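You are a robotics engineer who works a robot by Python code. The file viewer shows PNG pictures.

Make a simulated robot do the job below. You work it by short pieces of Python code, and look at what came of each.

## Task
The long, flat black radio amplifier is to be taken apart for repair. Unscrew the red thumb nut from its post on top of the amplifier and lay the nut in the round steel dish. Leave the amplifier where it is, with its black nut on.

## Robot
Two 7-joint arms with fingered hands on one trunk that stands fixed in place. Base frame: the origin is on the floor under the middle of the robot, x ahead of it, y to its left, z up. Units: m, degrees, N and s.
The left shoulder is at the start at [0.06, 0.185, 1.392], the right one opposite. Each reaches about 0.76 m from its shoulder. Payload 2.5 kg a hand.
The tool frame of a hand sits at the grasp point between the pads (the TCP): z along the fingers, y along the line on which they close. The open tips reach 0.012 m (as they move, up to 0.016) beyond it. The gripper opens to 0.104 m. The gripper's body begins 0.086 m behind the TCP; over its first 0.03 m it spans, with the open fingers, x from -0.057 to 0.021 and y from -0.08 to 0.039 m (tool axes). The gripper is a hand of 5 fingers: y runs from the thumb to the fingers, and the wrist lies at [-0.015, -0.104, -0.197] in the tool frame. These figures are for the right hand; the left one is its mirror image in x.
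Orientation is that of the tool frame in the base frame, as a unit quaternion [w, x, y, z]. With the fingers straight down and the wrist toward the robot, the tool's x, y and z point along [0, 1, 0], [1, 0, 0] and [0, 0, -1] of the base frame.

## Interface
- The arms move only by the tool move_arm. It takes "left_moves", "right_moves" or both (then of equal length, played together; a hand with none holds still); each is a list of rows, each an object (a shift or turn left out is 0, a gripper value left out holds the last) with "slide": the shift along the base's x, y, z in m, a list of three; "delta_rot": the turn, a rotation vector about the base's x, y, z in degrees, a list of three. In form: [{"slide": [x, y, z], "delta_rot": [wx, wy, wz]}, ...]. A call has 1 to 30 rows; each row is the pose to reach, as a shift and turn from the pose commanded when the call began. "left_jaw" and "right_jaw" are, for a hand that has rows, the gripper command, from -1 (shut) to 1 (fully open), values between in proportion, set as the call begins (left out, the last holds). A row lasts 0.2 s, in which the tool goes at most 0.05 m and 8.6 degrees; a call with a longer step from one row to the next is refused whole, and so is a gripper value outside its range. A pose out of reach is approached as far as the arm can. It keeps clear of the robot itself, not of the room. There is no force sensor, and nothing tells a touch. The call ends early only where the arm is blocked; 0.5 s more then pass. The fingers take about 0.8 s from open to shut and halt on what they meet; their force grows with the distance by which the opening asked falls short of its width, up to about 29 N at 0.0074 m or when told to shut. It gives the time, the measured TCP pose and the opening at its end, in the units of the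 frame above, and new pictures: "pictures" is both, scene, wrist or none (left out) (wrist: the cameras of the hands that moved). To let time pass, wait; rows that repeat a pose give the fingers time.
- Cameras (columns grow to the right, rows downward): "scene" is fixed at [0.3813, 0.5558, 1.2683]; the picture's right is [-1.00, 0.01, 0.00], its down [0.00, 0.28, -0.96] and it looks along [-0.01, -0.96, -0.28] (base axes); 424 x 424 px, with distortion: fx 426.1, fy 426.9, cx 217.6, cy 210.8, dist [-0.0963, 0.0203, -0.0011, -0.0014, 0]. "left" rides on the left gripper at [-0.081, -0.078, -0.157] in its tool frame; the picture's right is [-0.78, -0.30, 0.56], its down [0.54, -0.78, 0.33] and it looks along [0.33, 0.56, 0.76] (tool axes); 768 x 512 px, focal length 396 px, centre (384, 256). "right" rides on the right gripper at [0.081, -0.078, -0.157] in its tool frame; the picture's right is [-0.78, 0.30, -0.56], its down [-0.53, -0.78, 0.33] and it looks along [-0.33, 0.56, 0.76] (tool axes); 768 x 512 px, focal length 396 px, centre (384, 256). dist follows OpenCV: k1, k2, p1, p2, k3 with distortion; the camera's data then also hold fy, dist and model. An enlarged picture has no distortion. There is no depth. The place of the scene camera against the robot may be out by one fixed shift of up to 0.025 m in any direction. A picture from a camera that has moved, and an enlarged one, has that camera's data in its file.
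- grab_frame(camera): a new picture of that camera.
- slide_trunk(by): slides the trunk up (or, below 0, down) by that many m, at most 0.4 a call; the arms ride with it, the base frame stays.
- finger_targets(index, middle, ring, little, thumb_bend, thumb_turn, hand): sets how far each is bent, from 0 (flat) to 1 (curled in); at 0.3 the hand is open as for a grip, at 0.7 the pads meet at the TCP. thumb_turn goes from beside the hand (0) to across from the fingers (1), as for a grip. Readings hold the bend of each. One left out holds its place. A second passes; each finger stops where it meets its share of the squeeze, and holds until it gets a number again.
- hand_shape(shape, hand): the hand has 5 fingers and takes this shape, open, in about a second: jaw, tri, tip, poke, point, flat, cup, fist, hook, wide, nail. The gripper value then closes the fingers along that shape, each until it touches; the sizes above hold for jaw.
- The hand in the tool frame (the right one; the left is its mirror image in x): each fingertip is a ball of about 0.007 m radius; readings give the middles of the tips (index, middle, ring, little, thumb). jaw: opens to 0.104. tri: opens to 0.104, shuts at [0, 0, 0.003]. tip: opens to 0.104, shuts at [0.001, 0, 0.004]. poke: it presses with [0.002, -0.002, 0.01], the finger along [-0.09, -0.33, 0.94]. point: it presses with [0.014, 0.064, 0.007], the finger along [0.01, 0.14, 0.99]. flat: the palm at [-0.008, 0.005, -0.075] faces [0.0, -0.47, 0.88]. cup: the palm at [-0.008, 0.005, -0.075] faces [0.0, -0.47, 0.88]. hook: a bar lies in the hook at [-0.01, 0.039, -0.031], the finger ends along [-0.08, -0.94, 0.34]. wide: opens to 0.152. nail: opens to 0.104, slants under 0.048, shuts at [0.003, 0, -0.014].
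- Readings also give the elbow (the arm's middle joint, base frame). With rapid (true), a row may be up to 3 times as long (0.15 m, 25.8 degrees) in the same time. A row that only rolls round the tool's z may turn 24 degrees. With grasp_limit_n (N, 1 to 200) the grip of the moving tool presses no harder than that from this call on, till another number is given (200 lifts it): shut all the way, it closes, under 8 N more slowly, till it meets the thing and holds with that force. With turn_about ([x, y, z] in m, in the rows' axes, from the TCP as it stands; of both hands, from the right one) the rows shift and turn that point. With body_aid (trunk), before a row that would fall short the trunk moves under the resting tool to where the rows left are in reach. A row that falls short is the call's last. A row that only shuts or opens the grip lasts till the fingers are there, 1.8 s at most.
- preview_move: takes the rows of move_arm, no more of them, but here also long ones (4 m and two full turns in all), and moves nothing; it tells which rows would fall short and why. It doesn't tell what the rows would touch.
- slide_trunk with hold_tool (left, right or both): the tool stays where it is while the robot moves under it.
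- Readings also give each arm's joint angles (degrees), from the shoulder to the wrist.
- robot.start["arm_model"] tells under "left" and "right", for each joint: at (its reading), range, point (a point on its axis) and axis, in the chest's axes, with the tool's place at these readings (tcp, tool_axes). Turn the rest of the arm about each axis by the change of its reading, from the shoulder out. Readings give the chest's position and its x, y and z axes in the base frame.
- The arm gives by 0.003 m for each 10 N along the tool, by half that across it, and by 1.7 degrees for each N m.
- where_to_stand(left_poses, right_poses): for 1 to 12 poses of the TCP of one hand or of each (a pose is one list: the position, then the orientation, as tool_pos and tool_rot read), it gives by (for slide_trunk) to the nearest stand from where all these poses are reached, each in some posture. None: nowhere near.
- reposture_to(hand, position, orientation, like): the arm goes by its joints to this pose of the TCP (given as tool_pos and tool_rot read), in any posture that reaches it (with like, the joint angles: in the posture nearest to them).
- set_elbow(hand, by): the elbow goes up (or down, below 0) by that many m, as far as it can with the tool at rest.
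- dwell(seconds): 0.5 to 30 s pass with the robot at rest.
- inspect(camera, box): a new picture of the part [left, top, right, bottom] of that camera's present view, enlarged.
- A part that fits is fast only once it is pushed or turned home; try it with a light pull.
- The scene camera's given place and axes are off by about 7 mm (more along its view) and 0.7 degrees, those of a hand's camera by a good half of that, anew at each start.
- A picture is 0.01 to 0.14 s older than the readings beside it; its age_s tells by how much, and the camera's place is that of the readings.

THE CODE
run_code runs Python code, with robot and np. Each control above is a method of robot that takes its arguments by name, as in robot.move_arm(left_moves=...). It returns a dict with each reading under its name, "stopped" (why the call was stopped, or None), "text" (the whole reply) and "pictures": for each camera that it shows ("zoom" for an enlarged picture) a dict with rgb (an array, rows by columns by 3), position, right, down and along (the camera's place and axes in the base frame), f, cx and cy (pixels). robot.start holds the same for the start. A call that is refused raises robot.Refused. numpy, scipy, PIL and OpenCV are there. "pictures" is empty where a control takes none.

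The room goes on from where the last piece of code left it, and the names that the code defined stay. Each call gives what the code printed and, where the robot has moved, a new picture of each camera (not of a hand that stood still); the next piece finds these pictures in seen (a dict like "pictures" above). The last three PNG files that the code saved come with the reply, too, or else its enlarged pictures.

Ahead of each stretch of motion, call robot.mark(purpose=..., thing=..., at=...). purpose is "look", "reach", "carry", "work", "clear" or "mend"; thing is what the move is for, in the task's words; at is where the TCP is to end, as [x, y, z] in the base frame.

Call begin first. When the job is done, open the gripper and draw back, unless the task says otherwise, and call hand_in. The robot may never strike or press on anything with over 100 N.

Request:
begin()

```text
The code runs in /workdir/runs/start0.
clock: 0.0
left_tool_pos: [0.5296, -0.0404, 1.2072]
left_tool_rot: [0.0, 0.707, 0.707, 0.0]
left_finger_gap: 0.1036
left_shape: jaw
left_bend: [0.3, 0.3, 0.3, 0.3, 0.3, 0.97]
left_fingertips: [[-0.0059, 0.058, 0.0031], [0.0108, 0.059, 0.0037], [0.0276, 0.0597, 0.0003], [0.0426, 0.057, -0.0195], [0.0, -0.0593, 0.0016]]
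left_joint angles: [74.0, 7.3, -66.0, 83.7, 36.4, -93.7, 62.7]
left_elbow: [0.3211, 0.2009, 1.3254]
right_tool_pos: [0.3021, -0.296, 1.1021]
right_tool_rot: [0.0, 0.707, 0.707, 0.0]
right_finger_gap: 0.1033
right_shape: jaw
right_bend: [0.3, 0.3, 0.3, 0.3, 0.3, 0.97]
right_fingertips: [[0.0061, 0.0584, 0.0029], [-0.011, 0.0591, 0.0041], [-0.0286, 0.0595, -0.0003], [-0.0424, 0.0571, -0.0187], [-0.0004, -0.0585, 0.0021]]
right_joint angles: [-6.1, 117.7, -41.0, 142.6, 4.2, -32.7, 107.0]
right_elbow: [0.0885, -0.4309, 1.502]
trunk travel left (down, up): [-0.787, 0.153]
chest position: [-0.0007, -0.0001, 1.3916]
chest axes: [[1.0, -0.0002, 0.0], [0.0002, 1.0, 0.0], [0.0, 0.0, 1.0]]
at 0 s; pictures: scene, right, left
```

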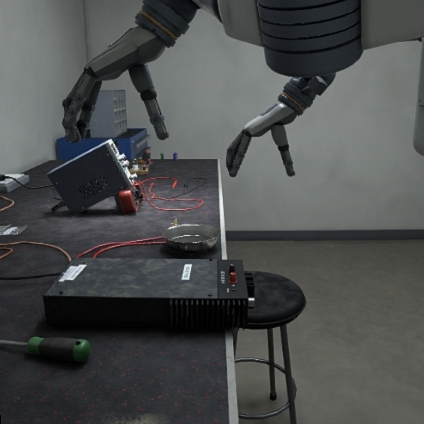

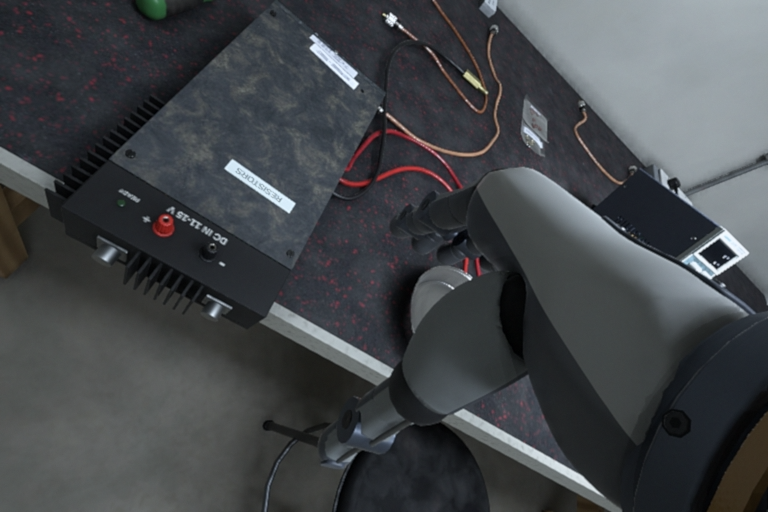

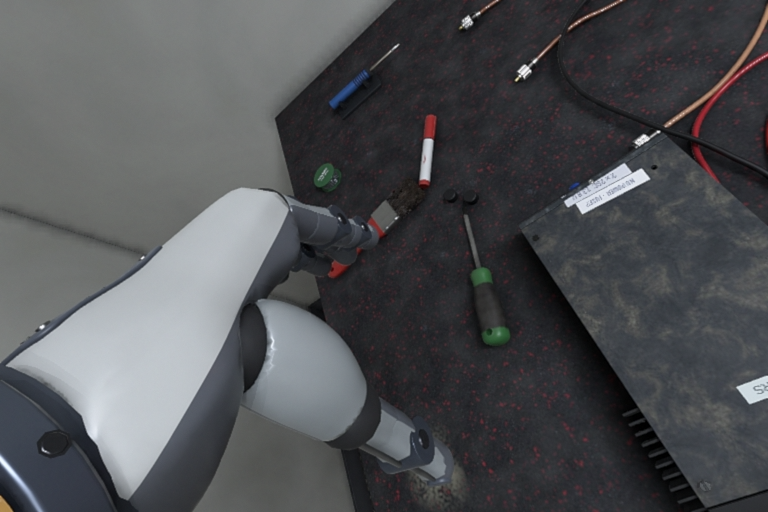

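```python
import numpy as np, json
from PIL import Image
st=robot.start
print(st.keys())
for c,p in st['pictures'].items():
    print(c,{k:(v if k!='rgb' else v.shape) for k,v in p.items()})
print(st['arm_model'])
z1=robot.inspect(camera='scene',box=[200,245,270,315])
z2=robot.inspect(camera='right',box=[120,180,250,290])
z3=robot.inspect(camera='scene',box=[150,200,230,280])
for z in (z1,z2,z3):
    print({k:(v if k!='rgb' else v.shape) for k,v in z['pictures']['zoom'].items()})
```

```text
dict_keys(['stopped', 'text', 'clock', 'left_tool_pos', 'left_tool_rot', 'left_finger_gap', 'left_shape', 'left_bend', 'left_fingertips', 'left_joint angles', 'left_elbow', 'right_tool_pos', 'right_tool_rot', 'right_finger_gap', 'right_shape', 'right_bend', 'right_fingertips', 'right_joint angles', 'right_elbow', 'trunk travel left (down, up)', 'chest position', 'chest axes', 'pictures', 'arm_model'])
scene {'position': array([0.3813, 0.5558, 1.2683]), 'right': array([-0.9999,  0.014 ,  0.    ]), 'down': array([ 0.0039,  0.2796, -0.9601]), 'along': array([-0.0135, -0.96  , -0.2796]), 'f': 426.1, 'cx': 217.6, 'cy': 210.8, 'fy': 426.9, 'dist': array([-0.0963,  0.0203, -0.0011, -0.0014,  0.    ]), 'model': 'radial', 'age_s': 0.021, 'rgb': (424, 424, 3)}
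right {'position': array([ 0.2243, -0.2155,  1.2587]), 'right': array([ 0.295 , -0.7764,  0.557 ]), 'down': array([-0.7773, -0.534 , -0.3326]), 'along': array([ 0.5556, -0.3348, -0.7611]), 'f': 395.9, 'cx': 384.0, 'cy': 256.0, 'age_s': 0.022, 'rgb': (512, 768, 3)}
left {'position': array([ 0.4502, -0.1212,  1.3652]), 'right': array([-0.2964, -0.7758, -0.5569]), 'down': array([-0.7764,  0.5353, -0.3326]), 'along': array([ 0.5561,  0.3339, -0.7611]), 'f': 395.9, 'cx': 384.0, 'cy': 256.0, 'age_s': 0.025, 'rgb': (512, 768, 3)}
{'left': {'at': [74.04, 7.34, -66.04, 83.74, 36.41, -93.71, 62.72], 'range': [[-66.0, 170.0], [-23.0, 147.0], [-147.0, 147.0], [2.0, 144.0], [-164.0, 164.0], [-115.0, 115.0], [-172.0, 172.0]], 'point': [[0.06, 0.1262, 0.0], [0.06, 0.185, 0.0], [0.1372, 0.1953, -0.0221], [0.3219, 0.2014, -0.0665], [0.3676, 0.1321, -0.0455], [0.4253, -0.0248, 0.0122], [0.4584, -0.0248, -0.0317]], 'axis': [[0.0, -1.0, 0.0], [0.275, 0.0, 0.9614], [-0.9536, -0.1277, 0.2727], [-0.2014, -0.4028, -0.8929], [-0.3265, 0.887, -0.3265], [-0.7102, -0.4581, -0.5345], [-0.6013, -0.0001, 0.7991]], 'slides': [False, False, False, False, False, False, False], 'tcp': [0.5296, -0.0397, -0.1851], 'tool_axes': [[0.0001, 1.0, 0.0002], [1.0, -0.0001, -0.0007], [-0.0007, 0.0002, -1.0]]}, 'right': {'at': [-6.07, 117.74, -41.01, 142.57, 4.24, -32.68, 107.02], 'range': [[-66.0, 170.0], [-23.0, 147.0], [-147.0, 147.0], [2.0, 144.0], [-164.0, 164.0], [-115.0, 115.0], [-172.0, 172.0]], 'point': [[0.06, -0.1262, 0.0], [0.06, -0.185, 0.0], [0.064, -0.2567, 0.0375], [0.0871, -0.4301, 0.1118], [0.1302, -0.4027, 0.0432], [0.1973, -0.3112, -0.0924], [0.2304, -0.3112, -0.1364]], 'axis': [[0.0, -1.0, 0.0], [-0.9944, 0.0, 0.1057], [0.0492, -0.885, 0.4629], [0.7231, 0.3513, 0.5948], [0.3797, 0.5171, -0.7671],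 [0.7638, 0.2926, 0.5753], [0.6014, 0.001, -0.7989]], 'slides': [False, False, False, False, False, False, False], 'tcp': [0.3017, -0.296, -0.2897], 'tool_axes': [[-0.0005, 1.0, 0.0008], [1.0, 0.0005, -0.0005], [-0.0005, 0.0008, -1.0]]}}
{'position': array([0.3813, 0.5558, 1.2683]), 'right': array([-0.9999,  0.014 ,  0.    ]), 'down': array([ 0.0039,  0.2796, -0.9601]), 'along': array([-0.0135, -0.96  , -0.2796]), 'f': 2552.1, 'cx': 106.5, 'cy': -204.6, 'age_s': 0.021, 'rgb': (424, 424, 3)}
{'position': array([ 0.2243, -0.2155,  1.2587]), 'right': array([ 0.295 , -0.7764,  0.557 ]), 'down': array([-0.7773, -0.534 , -0.3326]), 'along': array([ 0.5556, -0.3348, -0.7611]), 'f': 1842.5, 'cx': 1310.3, 'cy': 353.7, 'age_s': 0.022, 'rgb': (512, 768, 3)}
{'position': array([0.3813, 0.5558, 1.2683]), 'right': array([-0.9999,  0.014 ,  0.    ]), 'down': array([ 0.0039,  0.2796, -0.9601]), 'along': array([-0.0135, -0.96  , -0.2796]), 'f': 2248.2, 'cx': 358.4, 'cy': 57.2, 'age_s': 0.021, 'rgb': (424, 424, 3)}
at 0 s; pictures: 002_zoom.png, 003_zoom.png, 004_zoom.png
```

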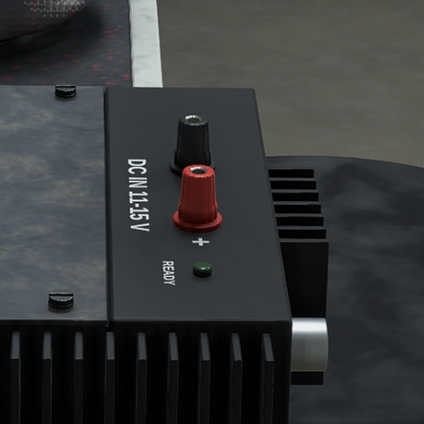

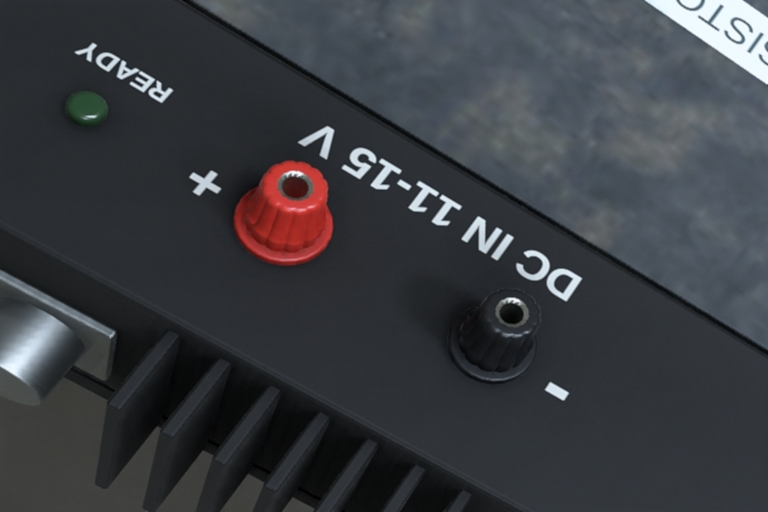

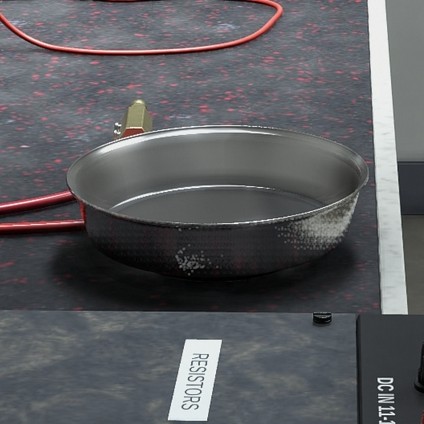

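```python
import cv2
from scipy.spatial.transform import Rotation as R
def ray(p,u,v):
    if 'dist' in p and p.get('dist') is not None:
        K=np.array([[p['f'],0,p['cx']],[0,p.get('fy',p['f']),p['cy']],[0,0,1]])
        x,y=cv2.undistortPoints(np.array([[[u,v]]],float),K,np.array(p['dist']))[0,0]
    else:
        x=(u-p['cx'])/p['f']; y=(v-p['cy'])/p.get('fy',p['f'])
    d=np.array(p['along'])+x*np.array(p['right'])+y*np.array(p['down'])
    return np.array(p['position']),d/np.linalg.norm(d)
def tri(*rs):
    A=np.zeros((3,3));b=np.zeros(3)
    for o,d in rs:
        M=np.eye(3)-np.outer(d,d);A+=M;b+=M@o
    X=np.linalg.solve(A,b)
    return X,[float(np.linalg.norm(np.cross(X-o,d))) for o,d in rs]
def onz(r,z):
    o,d=r; return o+d*(z-o[2])/d[2]
def proj(p,X):
    q=np.array(X)-p['position']; a=q@p['along']
    return np.array([p['cx']+p['f']*(q@p['right'])/a,p['cy']+p.get('fy',p['f'])*(q@p['down'])/a])
np.set_printoptions(precision=4,suppress=True)
Z1,Z2,Z3=[z['pictures']['zoom'] for z in (z1,z2,z3)]
P0=st['pictures']
print('red',tri(ray(Z1,199,170),ray(Z2,295,185)))
print('black',tri(ray(Z1,193,119),ray(Z2,512,312)))
print('led',tri(ray(Z1,203,267),ray(Z2,87,106)))
print('plus',tri(ray(Z1,200,241),ray(Z2,205,183)))
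print('corner far-left', tri(ray(P0['right'],276,1),ray(P0['left'],520,227),ray(P0['scene'],43,295)))
print('corner far-right', tri(ray(P0['right'],385,93),ray(P0['left'],662,133),ray(P0['scene'],77,259)))
print('screw', tri(ray(P0['right'],131,154),ray(P0['left'],704,486),ray(Z1,61,298)))
print('screw', tri(ray(P0['right'],291,253),ray(Z1,65,90)))
z4=robot.inspect(camera='right',box=[380,240,530,340])
z5=robot.inspect(camera='scene',box=[212,255,256,299])
z6=robot.inspect(camera='right',box=[130,200,200,250])
```

```text
red (array([ 0.3534, -0.1701,  0.9416]), [0.01197471734120582, 0.011974717341205865])
black (array([ 0.3533, -0.2086,  0.9421]), [0.01191481789838349, 0.011914817898383348])
led (array([ 0.354 , -0.1363,  0.9253]), [0.012107762900959855, 0.012107762900959811])
plus (array([ 0.3536, -0.1568,  0.9238]), [0.011861403494116822, 0.011861403494116858])
corner far-left (array([ 0.6846, -0.1098,  0.9266]), [0.0023642344862678756, 0.00658184879718633, 0.008317675419300615])
corner far-right (array([ 0.6807, -0.2766,  0.9296]), [0.003928515822703093, 0.012438912179924141, 0.01603651253850593])
screw (array([ 0.4   , -0.1168,  0.9232]), [0.00816787775430992, 0.00792340622039764, 0.015165473748790891])
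screw (array([ 0.3939, -0.2672,  0.9289]), [0.011588026723413315, 0.01158802672341314])
at 0 s; pictures: 005_zoom.png, 006_zoom.png, 007_zoom.png
```

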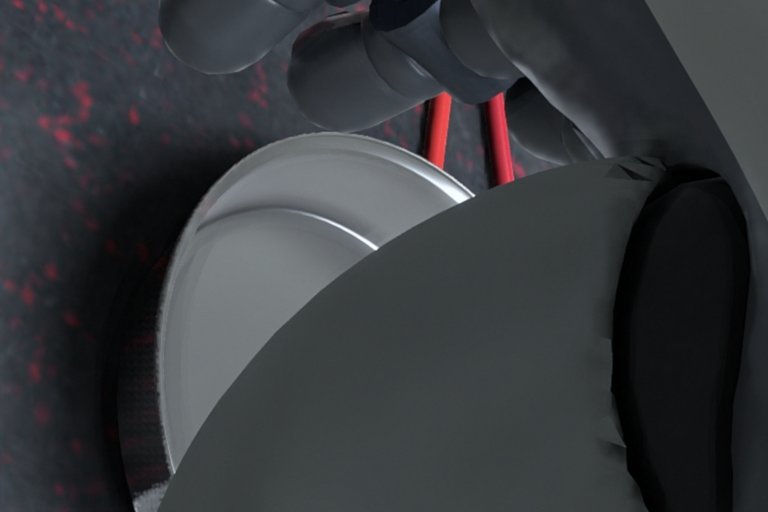

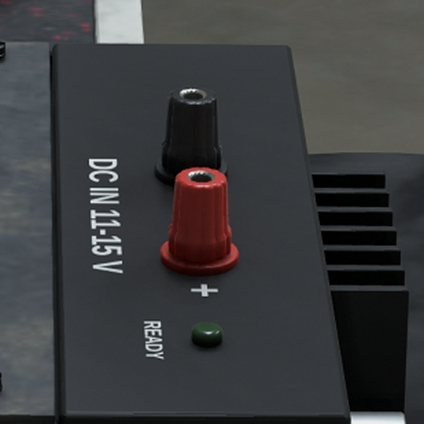

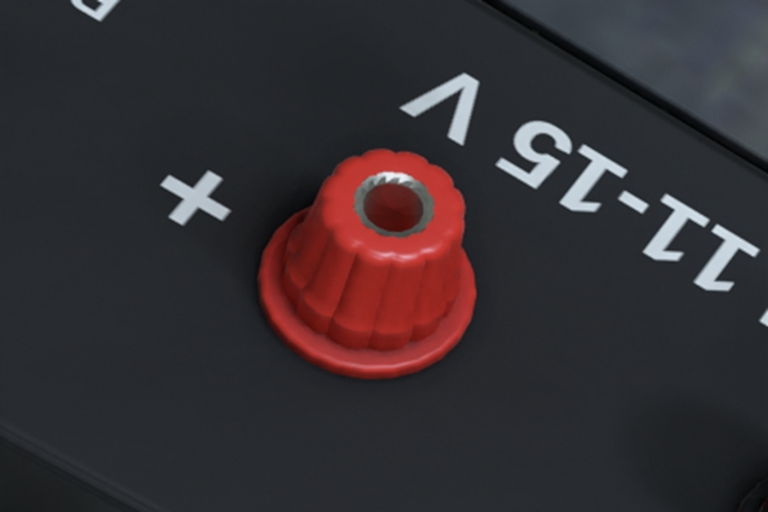

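```python
def q2R(q): return R.from_quat([q[1],q[2],q[3],q[0]])
def tips(r,h):
    return np.array(r[h+'_tool_pos'])+q2R(r[h+'_tool_rot']).apply(np.array(r[h+'_fingertips']))
from PIL import ImageDraw
def overlay(p,pts,name,rad=None,up=1):
    im=Image.fromarray(p['rgb']).resize((p['rgb'].shape[1]*up,p['rgb'].shape[0]*up),Image.LANCZOS); d=ImageDraw.Draw(im)
    for X in pts:
        u,v=(proj(p,X))*up
        rr=3 if rad is None else up*rad*p['f']/((np.array(X)-p['position'])@p['along'])
        d.ellipse([u-rr,v-rr,u+rr,v+rr],outline=(255,255,0))
    im.save(name)
za=robot.inspect(camera='scene',box=[215,110,305,200])['pictures']['zoom']
zb=robot.inspect(camera='scene',box=[55,65,175,185])['pictures']['zoom']
overlay(za,tips(st,'right'),'a.png',0.007,2)
overlay(zb,tips(st,'left'),'b.png',0.007,2)
print(tips(st,'right'),tips(st,'left'))
print('hand cams only')
print(tri(ray(P0['right'],276,1),ray(P0['left'],520,227)))
print(tri(ray(P0['right'],385,93),ray(P0['left'],662,133)))
print(tri(ray(P0['right'],131,154),ray(P0['left'],704,486)))
print(tri(ray(P0['right'],273,13),ray(P0['left'],535,238)))
print(tri(ray(P0['right'],362,90),ray(P0['left'],654,167)))
```

```text
[[ 0.3605 -0.2899  1.0992]
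 [ 0.3612 -0.307   1.098 ]
 [ 0.3616 -0.3246  1.1024]
 [ 0.3592 -0.3384  1.1208]
 [ 0.2436 -0.2964  1.1   ]] [[ 0.5876 -0.0463  1.2041]
 [ 0.5886 -0.0296  1.2035]
 [ 0.5893 -0.0128  1.2069]
 [ 0.5866  0.0022  1.2267]
 [ 0.4703 -0.0404  1.2056]]
hand cams only
(array([ 0.6948, -0.1083,  0.9215]), [0.0006329205461613793, 0.000632920546161407])
(array([ 0.6987, -0.2796,  0.9221]), [0.0009292490309716544, 0.000929249030971651])
(array([ 0.4084, -0.1169,  0.9231]), [0.00141791046984616, 0.001417910469846161])
(array([ 0.6713, -0.1156,  0.9229]), [0.000770588263162645, 0.0007705882631626458])
(array([ 0.6686, -0.251 ,  0.9239]), [0.0007855404563662031, 0.0007855404563660939])
at 0 s; pictures: a.png, b.png
```

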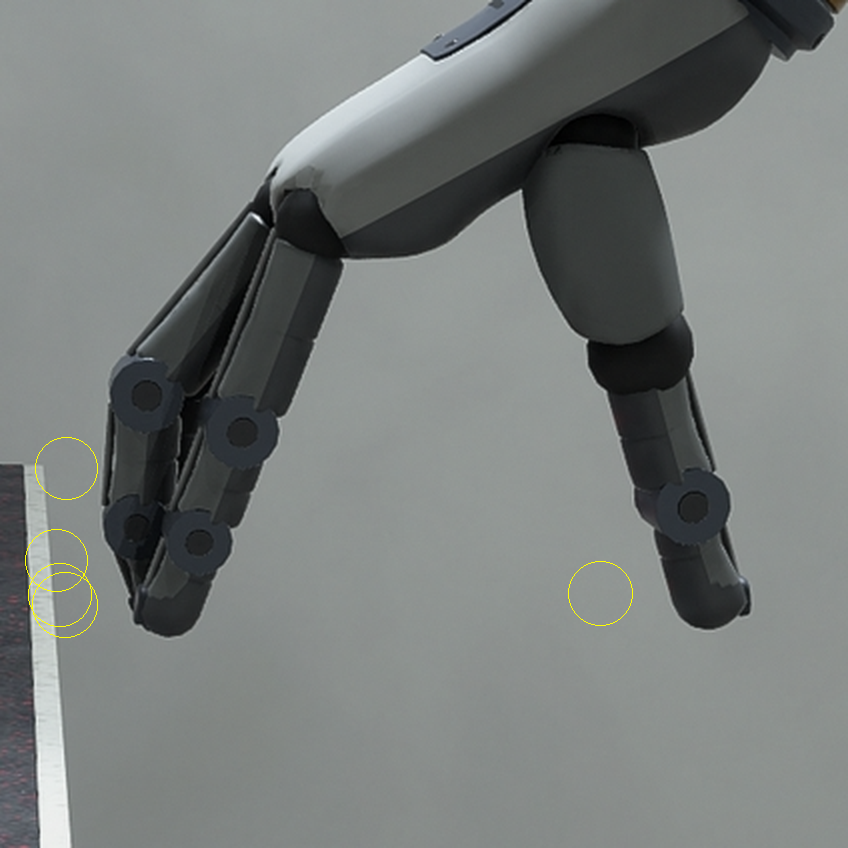

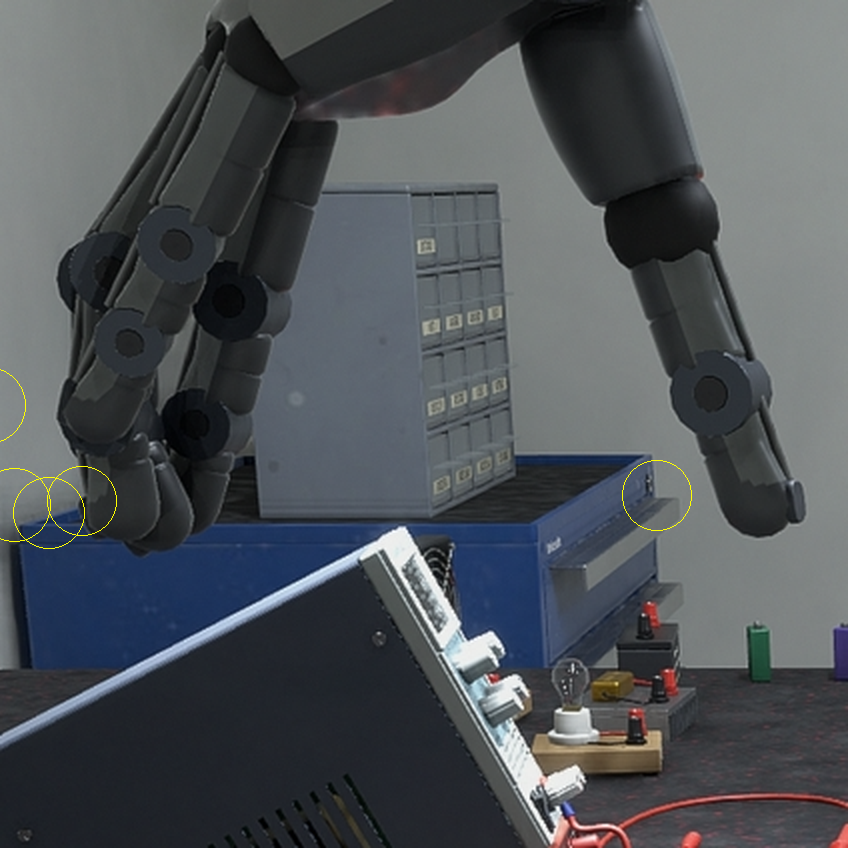

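```python
from scipy.optimize import least_squares
def corr(p,dp,dr):
    q=dict(p); Rr=R.from_rotvec(dr)
    q['position']=np.array(p['position'])+dp
    for k in('right','down','along'): q[k]=Rr.apply(p[k])
    return q
tr,tl=tips(st,'right'),tips(st,'left')
known=[(za,(353,297.5),tr[4]),(za,(86,301.5),tr[0]),(zb,(378,250),tl[4]),(zb,(49,204),tl[3])]
feat={'red':[('s',Z1,199,170),('r',Z2,295,185)],
'black':[('s',Z1,193,119),('r',Z2,512,312)],
'led':[('s',Z1,203,267),('r',Z2,87,106)],
'plus':[('s',Z1,200,241),('r',Z2,205,183)],
'c1':[('r',P0['right'],276,1),('l',P0['left'],520,227),('s',P0['scene'],43,295)],
'c2':[('r',P0['right'],385,93),('l',P0['left'],662,133),('s',P0['scene'],77,259)],
's1':[('r',P0['right'],131,154),('l',P0['left'],704,486),('s',Z1,61,298)],
's2':[('r',P0['right'],291,253),('s',Z1,65,90)],
's3':[('r',P0['right'],273,13),('l',P0['left'],535,238)],
's4':[('r',P0['right'],362,90),('l',P0['left'],654,167)]}
def cams(x): return {'s':(x[0:3],x[3:6]),'r':(x[6:9],x[9:12]),'l':(x[12:15],x[15:18])}
def res(x):
    c=cams(x);out=[]
    for p,uv,X in known:
        o,d=ray(corr(p,*c['s']),*uv); out+=list(np.cross(X-o,d)/0.001)
    for n,obs in feat.items():
        rs=[ray(corr(p,*c[k]),u,v) for k,p,u,v in obs]
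        X,_=tri(*rs)
        for (o,d),ob in zip(rs,obs): out+=list(np.cross(X-o,d)/(0.0005 if ob[1]['f']>1000 else 0.0015))
    out+=list(x[0:3]/0.015)+list(x[3:6]/0.008)+list(x[6:9]/0.003)+list(x[9:12]/0.005)+list(x[12:15]/0.003)+list(x[15:18]/0.005)
    return np.array(out)
s=least_squares(res,np.zeros(18));C=cams(s.x);print(C,s.cost)
for n,obs in feat.items(): print(n,tri(*[ray(corr(p,*C[k]),u,v) for k,p,u,v in obs]))
# dish: rim circle fit
Z4=z4['pictures']['zoom']
rimS=[(67,180),(369,178),(220,125),(220,225),(110,142),(330,139),(115,213),(320,209)]
rimR=[(160,330),(180,230),(240,160),(330,132),(410,155),(470,195),(165,440)]
def rr(x):
    o=[]
    for uv in rimS: o.append(np.linalg.norm(onz(ray(corr(Z3,*C['s']),*uv),x[2])[:2]-x[:2])-x[3])
    for uv in rimR: o.append(np.linalg.norm(onz(ray(corr(Z4,*C['r']),*uv),x[2])[:2]-x[:2])-x[3])
    return o
s2=least_squares(rr,[0.45,-0.4,0.89,0.06]);print('dish',s2.x,s2.fun)
```

```text
{'s': (array([ 0.0136, -0.0002, -0.0008]), array([-0.0013, -0.0037,  0.0104])), 'r': (array([-0.0041,  0.001 ,  0.0017]), array([ 0.0022,  0.0002, -0.0017])), 'l': (array([-0.0003, -0.    , -0.0008]), array([ 0.0026,  0.001 , -0.0015]))} 12.207284686359019
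red (array([ 0.365 , -0.1697,  0.9366]), [0.0001069512021402472, 0.00010695120214024003])
black (array([ 0.3653, -0.2096,  0.9364]), [4.908866325857843e-05, 4.908866325837595e-05])
led (array([ 0.3652, -0.135 ,  0.9211]), [0.00021661232663738197, 0.00021661232663743688])
plus (array([ 0.3649, -0.1561,  0.9191]), [0.00011201936052598482, 0.00011201936052609361])
c1 (array([ 0.6961, -0.1069,  0.9215]), [0.0013073569809097293, 0.0024588858125868356, 0.0036774535738647797])
c2 (array([ 0.6947, -0.2784,  0.9221]), [0.0008525891891748147, 0.0022987355749535003, 0.0029112210901768494])
s1 (array([ 0.407 , -0.115 ,  0.9212]), [0.0006017299564264337, 0.0006427462977757386, 0.00013664832102003205])
s2 (array([ 0.4077, -0.2706,  0.9212]), [2.6273295308712732e-05, 2.6273295308898406e-05])
s3 (array([ 0.6697, -0.1145,  0.9231]), [0.0003598971361273481, 0.0003598971361274079])
s4 (array([ 0.6674, -0.2501,  0.9232]), [0.0006834395584835571, 0.0006834395584834391])
dish [ 0.4609 -0.3627  0.9514  0.0672] [-0.0096  0.0064 -0.0052  0.0029 -0.01    0.0016 -0.0043  0.0056 -0.009
 -0.027  -0.0257 -0.0018  0.0224  0.041   0.0126]
at 0 s; pictures: none, as the robot has not moved
```

```python
cS=lambda p:corr(p,*C['s']); cR=lambda p:corr(p,*C['r']); cL=lambda p:corr(p,*C['l'])
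print('conn',tri(ray(cR(P0['right']),389,18),ray(cL(P0['left']),524,72)))
print('driver end',tri(ray(cR(P0['right']),123,5),ray(cL(P0['left']),496,336),ray(cS(P0['scene']),83,350)))
for z in (0.87,0.88,0.89,0.90):
    a=np.array([onz(ray(cS(Z3),*uv),z)[:2] for uv in rimS]); b=np.array([onz(ray(cR(Z4),*uv),z)[:2] for uv in rimR])
    for pts in (a,b):
        f=least_squares(lambda x:np.linalg.norm(pts-x[:2],axis=1)-x[2],[*pts.mean(0),0.06]); print(z,f.x,np.abs(f.fun).max())
# table edge
for z in (0.85,0.86,0.87):
    print(z,onz(ray(cR(P0['right']),273,303),z),onz(ray(cR(P0['right']),0,147),z),onz(ray(cS(P0['scene']),229,423),z),onz(ray(cS(P0['scene']),221,240),z))
# nut dims
Z5=z5['pictures']['zoom'];Z6=z6['pictures']['zoom']
red=np.array([0.365,-0.1697,0.9366])
d=(red-cS(Z5)['position'])@Z5['along'];print('mm/px scene',1000*d/Z5['f'])
d=(red-cR(Z6)['position'])@Z6['along'];print('mm/px right',1000*d/Z6['f'])
```

```text
conn (array([ 0.9467, -0.2341,  0.8696]), [0.0029523489520688908, 0.0029523489520688604])
driver end (array([ 0.5974, -0.0034,  0.8763]), [0.01699696758123327, 0.010545490556562863, 0.007784600045864317])
0.87 [ 0.4677 -0.595   0.0819] 0.0009425787475771663
0.87 [ 0.4836 -0.5223  0.0795] 0.0007663545925238047
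0.88 [ 0.4659 -0.566   0.0798] 0.0009188657362751568
0.88 [ 0.4769 -0.5144  0.0775] 0.0007467264178088878
0.89 [ 0.4641 -0.5371  0.0777] 0.0008951527250390945
0.89 [ 0.4701 -0.5065  0.0754] 0.0007270982431503148
0.9 [ 0.4622 -0.5082  0.0757] 0.0008714397134662877
0.9 [ 0.4634 -0.4986  0.0734] 0.0007074700684062268
0.85 [ 0.3832 -0.2912  0.85  ] [ 0.3846 -0.0219  0.85  ] [0.3797 0.111  0.85  ] [ 0.3826 -0.5864  0.85  ]
0.86 [ 0.3792 -0.2894  0.86  ] [ 0.3806 -0.0266  0.86  ] [0.3801 0.1216 0.86  ] [ 0.3829 -0.5591  0.86  ]
0.87 [ 0.3753 -0.2875  0.87  ] [ 0.3766 -0.0313  0.87  ] [0.3805 0.1323 0.87  ] [ 0.3832 -0.5317  0.87  ]
mm/px scene 0.1939861128924142
mm/px right 0.07694848346978578
at 0 s; pictures: none, as the robot has not moved
```

```python
R0=q2R([0,0.70710678,0.70710678,0])
def quat(Rm):
    q=Rm.as_quat(); return [q[3],q[0],q[1],q[2]]
def Ryaw(a): return R.from_euler('z',a,degrees=True)*R0
p0=np.array(st['right_tool_pos'])
G=np.array([0.365,-0.1697,0.934])
def prev(yaws):
    rows=[{'slide':list(G-p0+[0,0,0.04]),'delta_rot':[0,0,yaws[0]]}]+[{'slide':list(G-p0),'delta_rot':[0,0,float(a)]} for a in yaws]
    r=robot.preview_move(right_moves=rows); print(r['text']); return r
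r=prev(list(range(0,-181,-15))); print(r.keys())
r=prev(list(range(0,226,15)))
```

```text
right hand would fall short: row 11, 12, 13, 14 (row 11: joint 6, 7 at its end (1 is at the shoulder); short by 0.001 m and 11.0 degrees; another posture of the arm reaches the last pose; with body_aid the robot looks for a place from which the rows are in reach)
right fingertips at the last pose, as now bent (base frame): [[0.307, -0.176, 0.931], [0.306, -0.159, 0.93], [0.306, -0.142, 0.934], [0.308, -0.127, 0.953], [0.424, -0.17, 0.932]]
dict_keys(['stopped', 'text', 'right hand would fall short', 'right fingertips at the last pose, as now bent (base frame)', 'pictures'])
every row is in reach
right fingertips at the last pose, as now bent (base frame): [[0.328, -0.215, 0.931], [0.315, -0.204, 0.93], [0.303, -0.192, 0.934], [0.294, -0.18, 0.953], [0.406, -0.128, 0.932]]
at 0 s; pictures: scene
```

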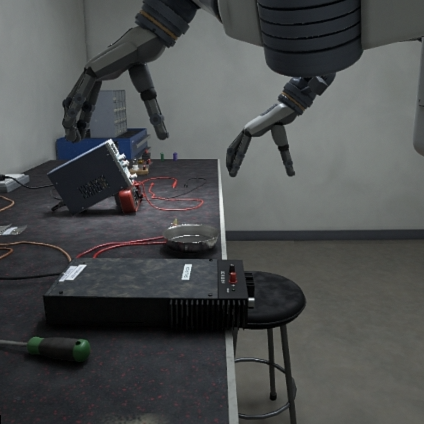

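```python
def fk(h,q,chest=np.array([0,0,1.3916])):
    m=st['arm_model'][h]; pts=np.array(m['point']+[m['tcp']],float); ax=np.array(m['axis'],float); T=np.array(m['tool_axes'],float)
    for i in range(7):
        Rr=R.from_rotvec(ax[i]/np.linalg.norm(ax[i])*np.radians(q[i]-m['at'][i]))
        pts[i+1:]=pts[i]+Rr.apply(pts[i+1:]-pts[i]); 
        if i<6: ax[i+1:]=Rr.apply(ax[i+1:])
        T=Rr.apply(T)
    return pts+chest,R.from_matrix(T.T)
def ik(h,p,Rt,q0):
    rg=np.array(st['arm_model'][h]['range'])
    def f(q):
        pts,Rr=fk(h,q)
        return np.r_[(pts[-1]-p)*1000,(Rr*Rt.inv()).as_rotvec()*200,(q-q0)*0.01,(q-rg.mean(1))/(rg[:,1]-rg[:,0])*0.5]
    return least_squares(f,np.clip(q0,rg[:,0]+.1,rg[:,1]-.1),bounds=(rg[:,0],rg[:,1])).x
q=np.array(st['right_joint angles'])
for t in np.linspace(0,1,6): q=ik('right',p0+(G-p0)*t,Ryaw(-90*t),q)
np.set_printoptions(precision=3,suppress=True,linewidth=160)
for a in range(-90,226,15):
    q=ik('right',G,Ryaw(a),q); pts,_=fk('right',q)
    print(a,q.round(0),'elbow',pts[3],'wrist',pts[5])
np.set_printoptions(precision=4,suppress=True,linewidth=160)
```

```text
-90 [  16.   12.  -42.   88.  -11. -115.  123.] elbow [ 0.147 -0.228  1.139] wrist [ 0.35  -0.065  1.131]
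-75 [  14.   18.  -47.   95.  -11. -109.  114.] elbow [ 0.136 -0.254  1.141] wrist [ 0.323 -0.073  1.131]
-60 [  13.   24.  -51.  101.  -10. -102.  106.] elbow [ 0.128 -0.282  1.148] wrist [ 0.3   -0.087  1.131]
-45 [ 12.  31. -54. 106.  -9. -93.  98.] elbow [ 0.12  -0.31   1.159] wrist [ 0.281 -0.106  1.131]
-30 [ 11.  38. -56. 110.  -7. -83.  90.] elbow [ 0.115 -0.338  1.175] wrist [ 0.267 -0.13   1.131]
-15 [ 12.  45. -58. 112.  -4. -71.  82.] elbow [ 0.113 -0.363  1.194] wrist [ 0.26  -0.157  1.131]
0 [ 14.  51. -61. 112.   1. -58.  72.] elbow [ 0.114 -0.383  1.216] wrist [ 0.261 -0.185  1.131]
15 [ 18.  56. -65. 111.   8. -45.  59.] elbow [ 0.12  -0.399  1.236] wrist [ 0.268 -0.211  1.131]
30 [ 26.  60. -72. 107.  21. -32.  41.] elbow [ 0.133 -0.408  1.257] wrist [ 0.282 -0.235  1.131]
45 [ 40.  61. -87. 103.  43. -21.  15.] elbow [ 0.156 -0.412  1.279] wrist [ 0.302 -0.254  1.131]
60 [ 42.  60. -85.  97.  81. -23. -33.] elbow [ 0.163 -0.408  1.278] wrist [ 0.326 -0.268  1.131]
75 [ 39.  57. -78.  90.  98. -36. -63.] elbow [ 0.168 -0.4    1.267] wrist [ 0.353 -0.275  1.131]
90 [ 41.  52. -75.  83. 104. -48. -81.] elbow [ 0.182 -0.387  1.258] wrist [ 0.38  -0.274  1.131]
105 [ 43.  47. -74.  76. 105. -60. -94.] elbow [ 0.2   -0.37   1.252] wrist [ 0.407 -0.267  1.131]
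120 [  46.   42.  -75.   70.  104.  -71. -106.] elbow [ 0.219 -0.351  1.248] wrist [ 0.43  -0.253  1.131]
135 [  49.   36.  -76.   64.  101.  -80. -117.] elbow [ 0.236 -0.33   1.246] wrist [ 0.45  -0.233  1.131]
150 [  52.   31.  -79.   59.   97.  -87. -128.] elbow [ 0.251 -0.309  1.246] wrist [ 0.463 -0.209  1.131]
165 [  54.   27.  -82.   57.   93.  -92. -138.] elbow [ 0.263 -0.291  1.246] wrist [ 0.47  -0.182  1.131]
180 [  55.   24.  -85.   56.   88.  -96. -148.] elbow [ 0.27  -0.276  1.247] wrist [ 0.47  -0.155  1.131]
195 [  56.   22.  -88.   58.   83.  -99. -156.] elbow [ 0.275 -0.267  1.248] wrist [ 0.462 -0.128  1.131]
210 [  57.   21.  -92.   62.   78. -100. -164.] elbow [ 0.278 -0.262  1.25 ] wrist [ 0.448 -0.104  1.131]
225 [  58.   21.  -96.   68.   72. -101. -171.] elbow [ 0.279 -0.261  1.252] wrist [ 0.428 -0.085  1.131]
at 0 s; pictures: none, as the robot has not moved
```

```python
cmd={'p':p0.copy(),'yaw':0.0}
log=[]
def show(r):
    Rr=q2R(r['right_tool_rot']); e=(Rr*R0.inv()).as_rotvec(degrees=True)
    print('t',r['clock'],'stopped',r['stopped'],'pos',r['right_tool_pos'],'rot',e.round(2),'gap',r['right_finger_gap'],'q',r['right_joint angles'])
    print('   tips',r['right_fingertips'],'bend',r['right_bend'],'chest',r['chest position'])
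def go(path,jaw=None,pictures=None,**kw):
    # path: list of (pos,yaw) absolute
    rows=[{'slide':[float(v) for v in (np.array(p)-cmd['p'])],'delta_rot':[0,0,float(a-cmd['yaw'])]} for p,a in path]
    k=dict(right_moves=rows,**kw)
    if jaw is not None:k['right_jaw']=float(jaw)
    if pictures:k['pictures']=pictures
    r=robot.move_arm(**k)
    cmd['p']=np.array(path[-1][0],float);cmd['yaw']=float(path[-1][1])
    log.append(r);show(r);return r
def ease(n): 
    t=np.arange(1,n+1)/n; return 0.5*t+0.5*(3*t**2-2*t**3)
H=np.array([0.365,-0.1697,0.98])
robot.mark(purpose='reach',thing='red thumb nut',at=[0.365,-0.170,0.934])
r=robot.hand_shape(shape='tip',hand='right');show(r)
path=[]
for t in ease(9):
    s=1-(1-t)**1.5
    p=p0+(H-p0)*np.array([s,s,t]); path.append((p,-60*t))
r1=go(path,jaw=-0.5,pictures='both')
```

```text
t 0.9 stopped None pos [0.3021, -0.2959, 1.1021] rot [0. 0. 0.] gap 0.1031 q [-6.1, 117.7, -41.0, 142.6, 4.2, -32.7, 107.0]
   tips [[0.0009, 0.0583, 0.0031], [-0.0088, -0.0035, -0.0423], [-0.0252, -0.006, -0.052], [-0.0371, -0.0082, -0.0556], [-0.0004, -0.0585, 0.0021]] bend [0.31, 0.9, 0.93, 0.92, 0.3, 0.97] chest [-0.0007, -0.0001, 1.3916]
t 3.6 stopped None pos [0.3637, -0.1691, 0.9805] rot [  0.     0.   -59.98] gap 0.0262 q [7.0, 18.4, -38.9, 110.4, -19.1, -108.9, 92.4]
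   tips [[0.0002, 0.0197, 0.004], [-0.0093, -0.0044, -0.0467], [-0.0252, -0.0071, -0.0565], [-0.0355, -0.0083, -0.0621], [-0.0009, -0.0211, 0.0035]] bend [0.6, 0.93, 0.95, 0.96, 0.59, 1.0] chest [0.0, 0.0001, 1.3908]
at 4 s; pictures: scene, right
```

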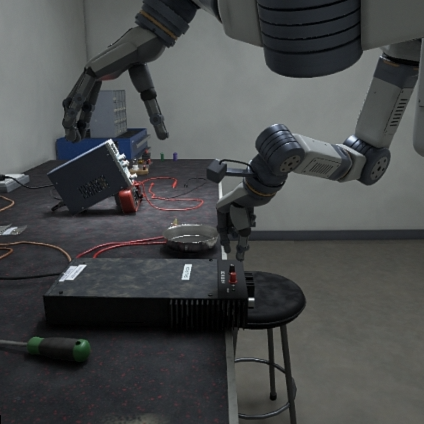

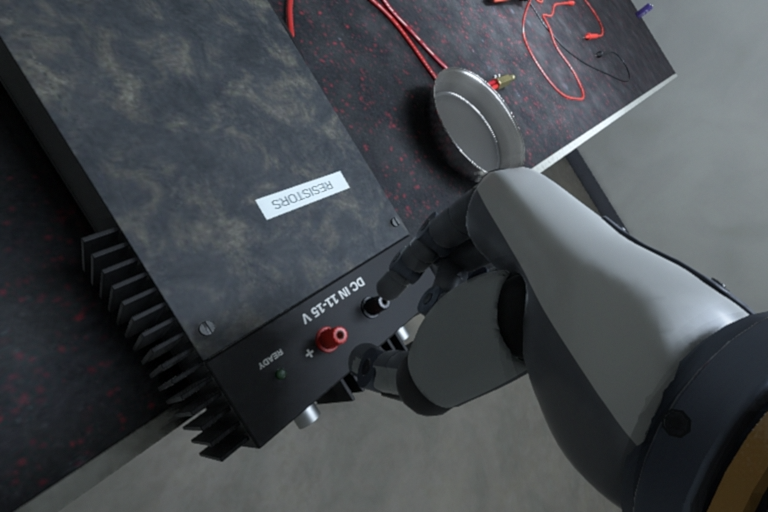

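```python
A1=robot.inspect(camera='right',box=[270,260,450,380])['pictures']['zoom']
A2=robot.inspect(camera='scene',box=[200,228,270,298])['pictures']['zoom']
A3=robot.inspect(camera='right',box=[400,55,580,185])['pictures']['zoom']
t1=tips(r1,'right')
overlay(cR(A1),[t1[0],t1[4]],'a.png',0.007,1)
overlay(cS(A2),[t1[0],t1[4]],'b.png',0.007,2)
Image.fromarray(A3['rgb']).save('c.png')
print(t1, proj(cR(A1),red),proj(A1,red))
```

```text
[[ 0.3737 -0.1861  0.9765]
 [ 0.3534 -0.1699  1.0272]
 [ 0.3383 -0.1756  1.037 ]
 [ 0.3288 -0.1797  1.0426]
 [ 0.3524 -0.1513  0.977 ]] [265.2071 325.6273] [279.1404 357.3344]
at 4 s; pictures: a.png, b.png, c.png
```

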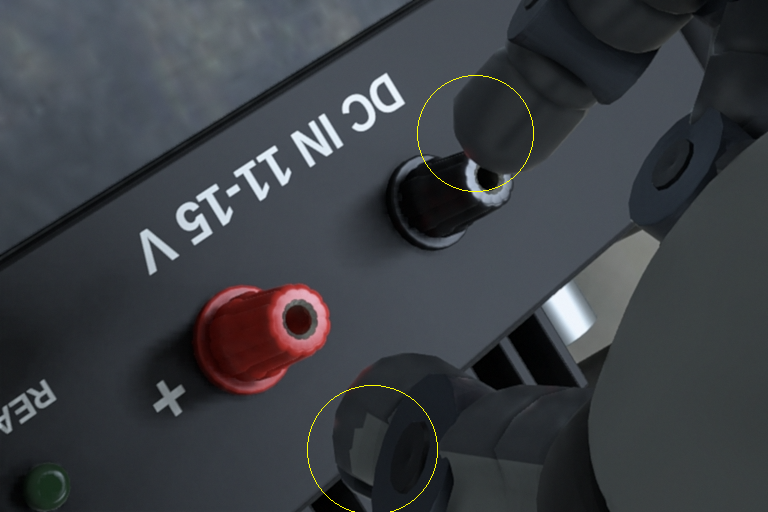

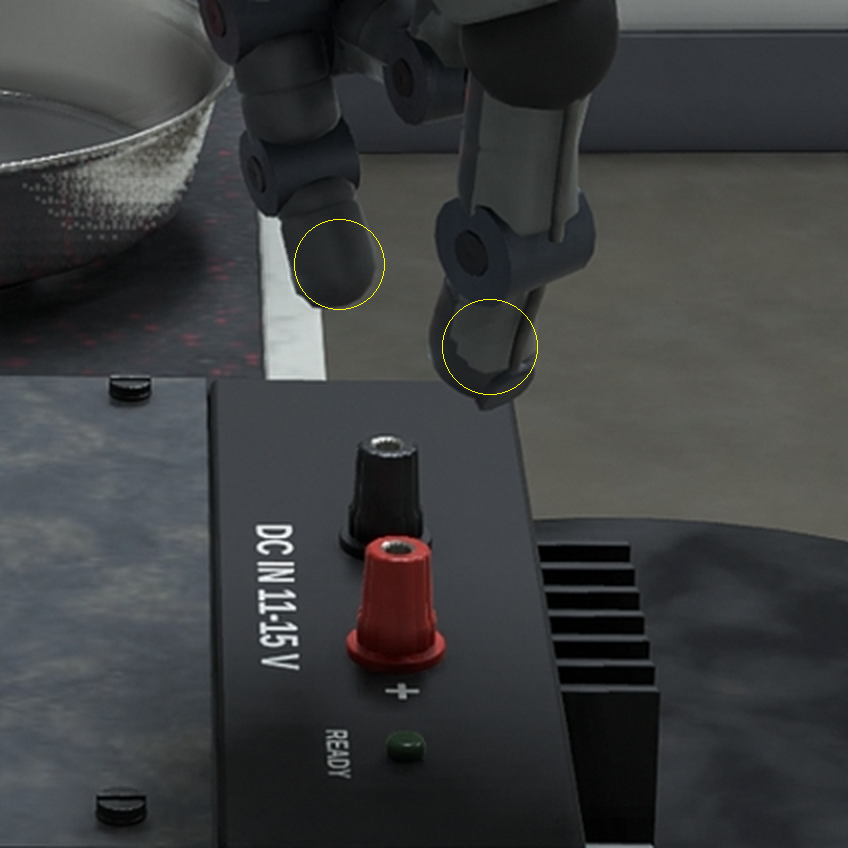

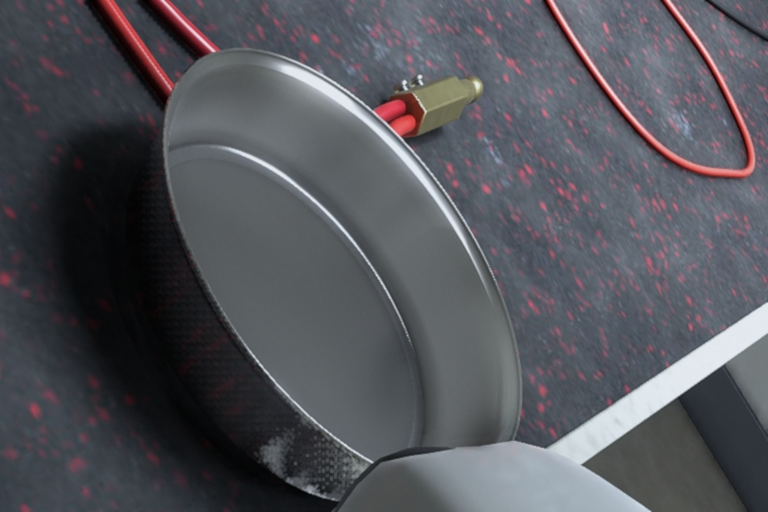

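```python
def corr2(p,dp,dr):
    q=dict(p); M=np.array([p['right'],p['down'],p['along']]).T
    q['position']=np.array(p['position'])+M@dp
    Rr=R.from_rotvec(M@dr)
    for k in('right','down','along'): q[k]=Rr.apply(p[k])
    return q
known=[('s',za,(353,297.5),tr[4],.001),('s',za,(86,301.5),tr[0],.001),('s',zb,(378,250),tl[4],.0015),('s',zb,(49,204),tl[3],.0015),
 ('s',A2,(167,131.5),t1[0],.0007),('s',A2,(240,172),t1[4],.001),('r',A1,(511,117),t1[0],.0007),('r',A1,(402,424),t1[4],.001)]
feat['red']=[('s',Z1,199,170),('r',Z2,295,185),('r',A1,299.5,319),('s',A2,199,274)]
feat['black']=[('s',Z1,193,119),('r',Z2,512,312),('r',A1,488,177)]
feat['led']=[('s',Z1,203,267),('r',Z2,87,106),('r',A1,48,486)]
feat['plus']=[('s',Z1,200,241),('r',Z2,205,183),('r',A1,169,398)]
P1=r1['pictures']
feat['s1']=[('r',P0['right'],131,154),('l',P0['left'],704,486),('s',Z1,61,298),('r',P1['right'],207,328)]
feat['s2']=[('r',P0['right'],291,253),('s',Z1,65,90),('r',P1['right'],396,222)]
feat['plug']=[('s',Z3,138,104),('r',A3,474,87)]
def res(x):
    c=cams(x);out=[]
    for k,p,uv,X,sg in known:
        o,d=ray(corr2(p,*c[k]),*uv); out+=list(np.cross(X-o,d)/sg)
    for n,obs in feat.items():
        rs=[ray(corr2(p,*c[k]),u,v) for k,p,u,v in obs]
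        X,_=tri(*rs)
        for (o,d),ob in zip(rs,obs): out+=list(np.cross(X-o,d)/(0.0006 if ob[1]['f']>1000 else 0.002))
    out+=list(x[0:3]/0.015)+list(x[3:6]/0.008)+list(x[6:9]/0.003)+list(x[9:12]/0.005)+list(x[12:15]/0.003)+list(x[15:18]/0.005)
    return np.array(out)
def solve():
    global C,F
    s=least_squares(res,np.zeros(18));C=cams(s.x);print(C,s.cost);F={}
    for n,obs in feat.items():
        X,e=tri(*[ray(corr2(p,*C[k]),u,v) for k,p,u,v in obs]);F[n]=X;print(n,X,np.round(np.array(e)*1000,1))
    print([round(1000*float(np.linalg.norm(np.cross(X-ray(corr2(p,*C[k]),*uv)[0],ray(corr2(p,*C[k]),*uv)[1]))),1) for k,p,uv,X,sg in known])
solve()
cS=lambda p:corr2(p,*C['s']); cR=lambda p:corr2(p,*C['r']); cL=lambda p:corr2(p,*C['l'])
rimA=[(163,130),(185,75),(240,48),(330,78),(420,158),(490,270),(521,390),(190,265),(250,365),(320,432)]
def rr(x):
    o=[]
    for P,c,rim in((Z3,cS,rimS),(Z4,cR,rimR),(A3,cR,rimA)):
        for uv in rim: o.append(np.linalg.norm(onz(ray(c(P),*uv),x[2])[:2]-x[:2])-x[3])
    return o
s2=least_squares(rr,[0.462,-0.5,0.9,0.074]);print('dish',s2.x,np.abs(s2.fun).max())
```

```text
{'s': (array([-0.0138, -0.0016, -0.0015]), array([-0.0024, -0.01  , -0.0036])), 'r': (array([-0.001 ,  0.0057, -0.0032]), array([ 0.0028, -0.0014,  0.0033])), 'l': (array([ 0.0009,  0.0008, -0.0001]), array([-0.0012,  0.0001,  0.0019]))} 12.462628659589763
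red [ 0.3637 -0.1711  0.935 ] [0.2 0.  0.1 0.1]
black [ 0.364  -0.2111  0.9347] [0.2 0.1 0.1]
led [ 0.3638 -0.1363  0.9195] [0.2 0.2 0.2]
plus [ 0.3635 -0.1574  0.9175] [0.2 0.2 0.2]
c1 [ 0.6964 -0.1075  0.9193] [0.9 2.5 3.3]
c2 [ 0.6952 -0.2799  0.9195] [1.3 2.5 3.6]
s1 [ 0.4058 -0.1162  0.9196] [0.8 0.9 0.2 0.1]
s2 [ 0.4063 -0.2722  0.9194] [0.2 0.3 0.4]
s3 [ 0.6697 -0.1152  0.9215] [0.4 0.4]
s4 [ 0.6676 -0.2514  0.9214] [0.7 0.7]
plug [ 0.5215 -0.7191  0.8664] [0.1 0.1]
[0.3, 0.5, 0.7, 0.4, 0.4, 0.4, 0.9, 1.2]
dish [ 0.4605 -0.5005  0.9003  0.075 ] 0.002208434282020083
at 4 s; pictures: none, as the robot has not moved
```

```python
N=F['red'].copy()
Gp=np.array([N[0]+0.0008,N[1]-0.0005,0.9335])
a=cmd['p'].copy()
path=[(a+(Gp-a)*np.array([min(1,2*t),min(1,2*t),t]),-60) for t in ease(5)]
r2=go(path,pictures='both')
B1=robot.inspect(camera='right',box=[310,260,460,360])['pictures']['zoom']
B2=robot.inspect(camera='scene',box=[200,240,270,310])['pictures']['zoom']
t2=tips(r2,'right');print(t2[[0,4]],t2[[0,4]].mean(0))
overlay(cR(B1),[t2[0],t2[4]],'a.png',0.007,1)
overlay(cS(B2),[t2[0],t2[4]],'b.png',0.007,2)
print(proj(cR(B1),N))
```

```text
t 5.0 stopped None pos [0.3629, -0.1722, 0.9323] rot [ -0.17  -0.17 -59.98] gap 0.0262 q [4.8, 17.7, -39.3, 101.7, -20.2, -99.6, 96.2]
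   tips [[0.0002, 0.0197, 0.004], [-0.0093, -0.0044, -0.0467], [-0.0252, -0.0071, -0.0565], [-0.0355, -0.0083, -0.0621], [-0.0009, -0.0211, 0.0035]] bend [0.6, 0.93, 0.95, 0.96, 0.59, 1.0] chest [0.0, 0.0, 1.3908]
[[ 0.3729 -0.1892  0.9284]
 [ 0.3516 -0.1544  0.9287]] [ 0.3623 -0.1718  0.9285]
[387.3046 300.6053]
at 5 s; pictures: scene, right, a.png, b.png
```

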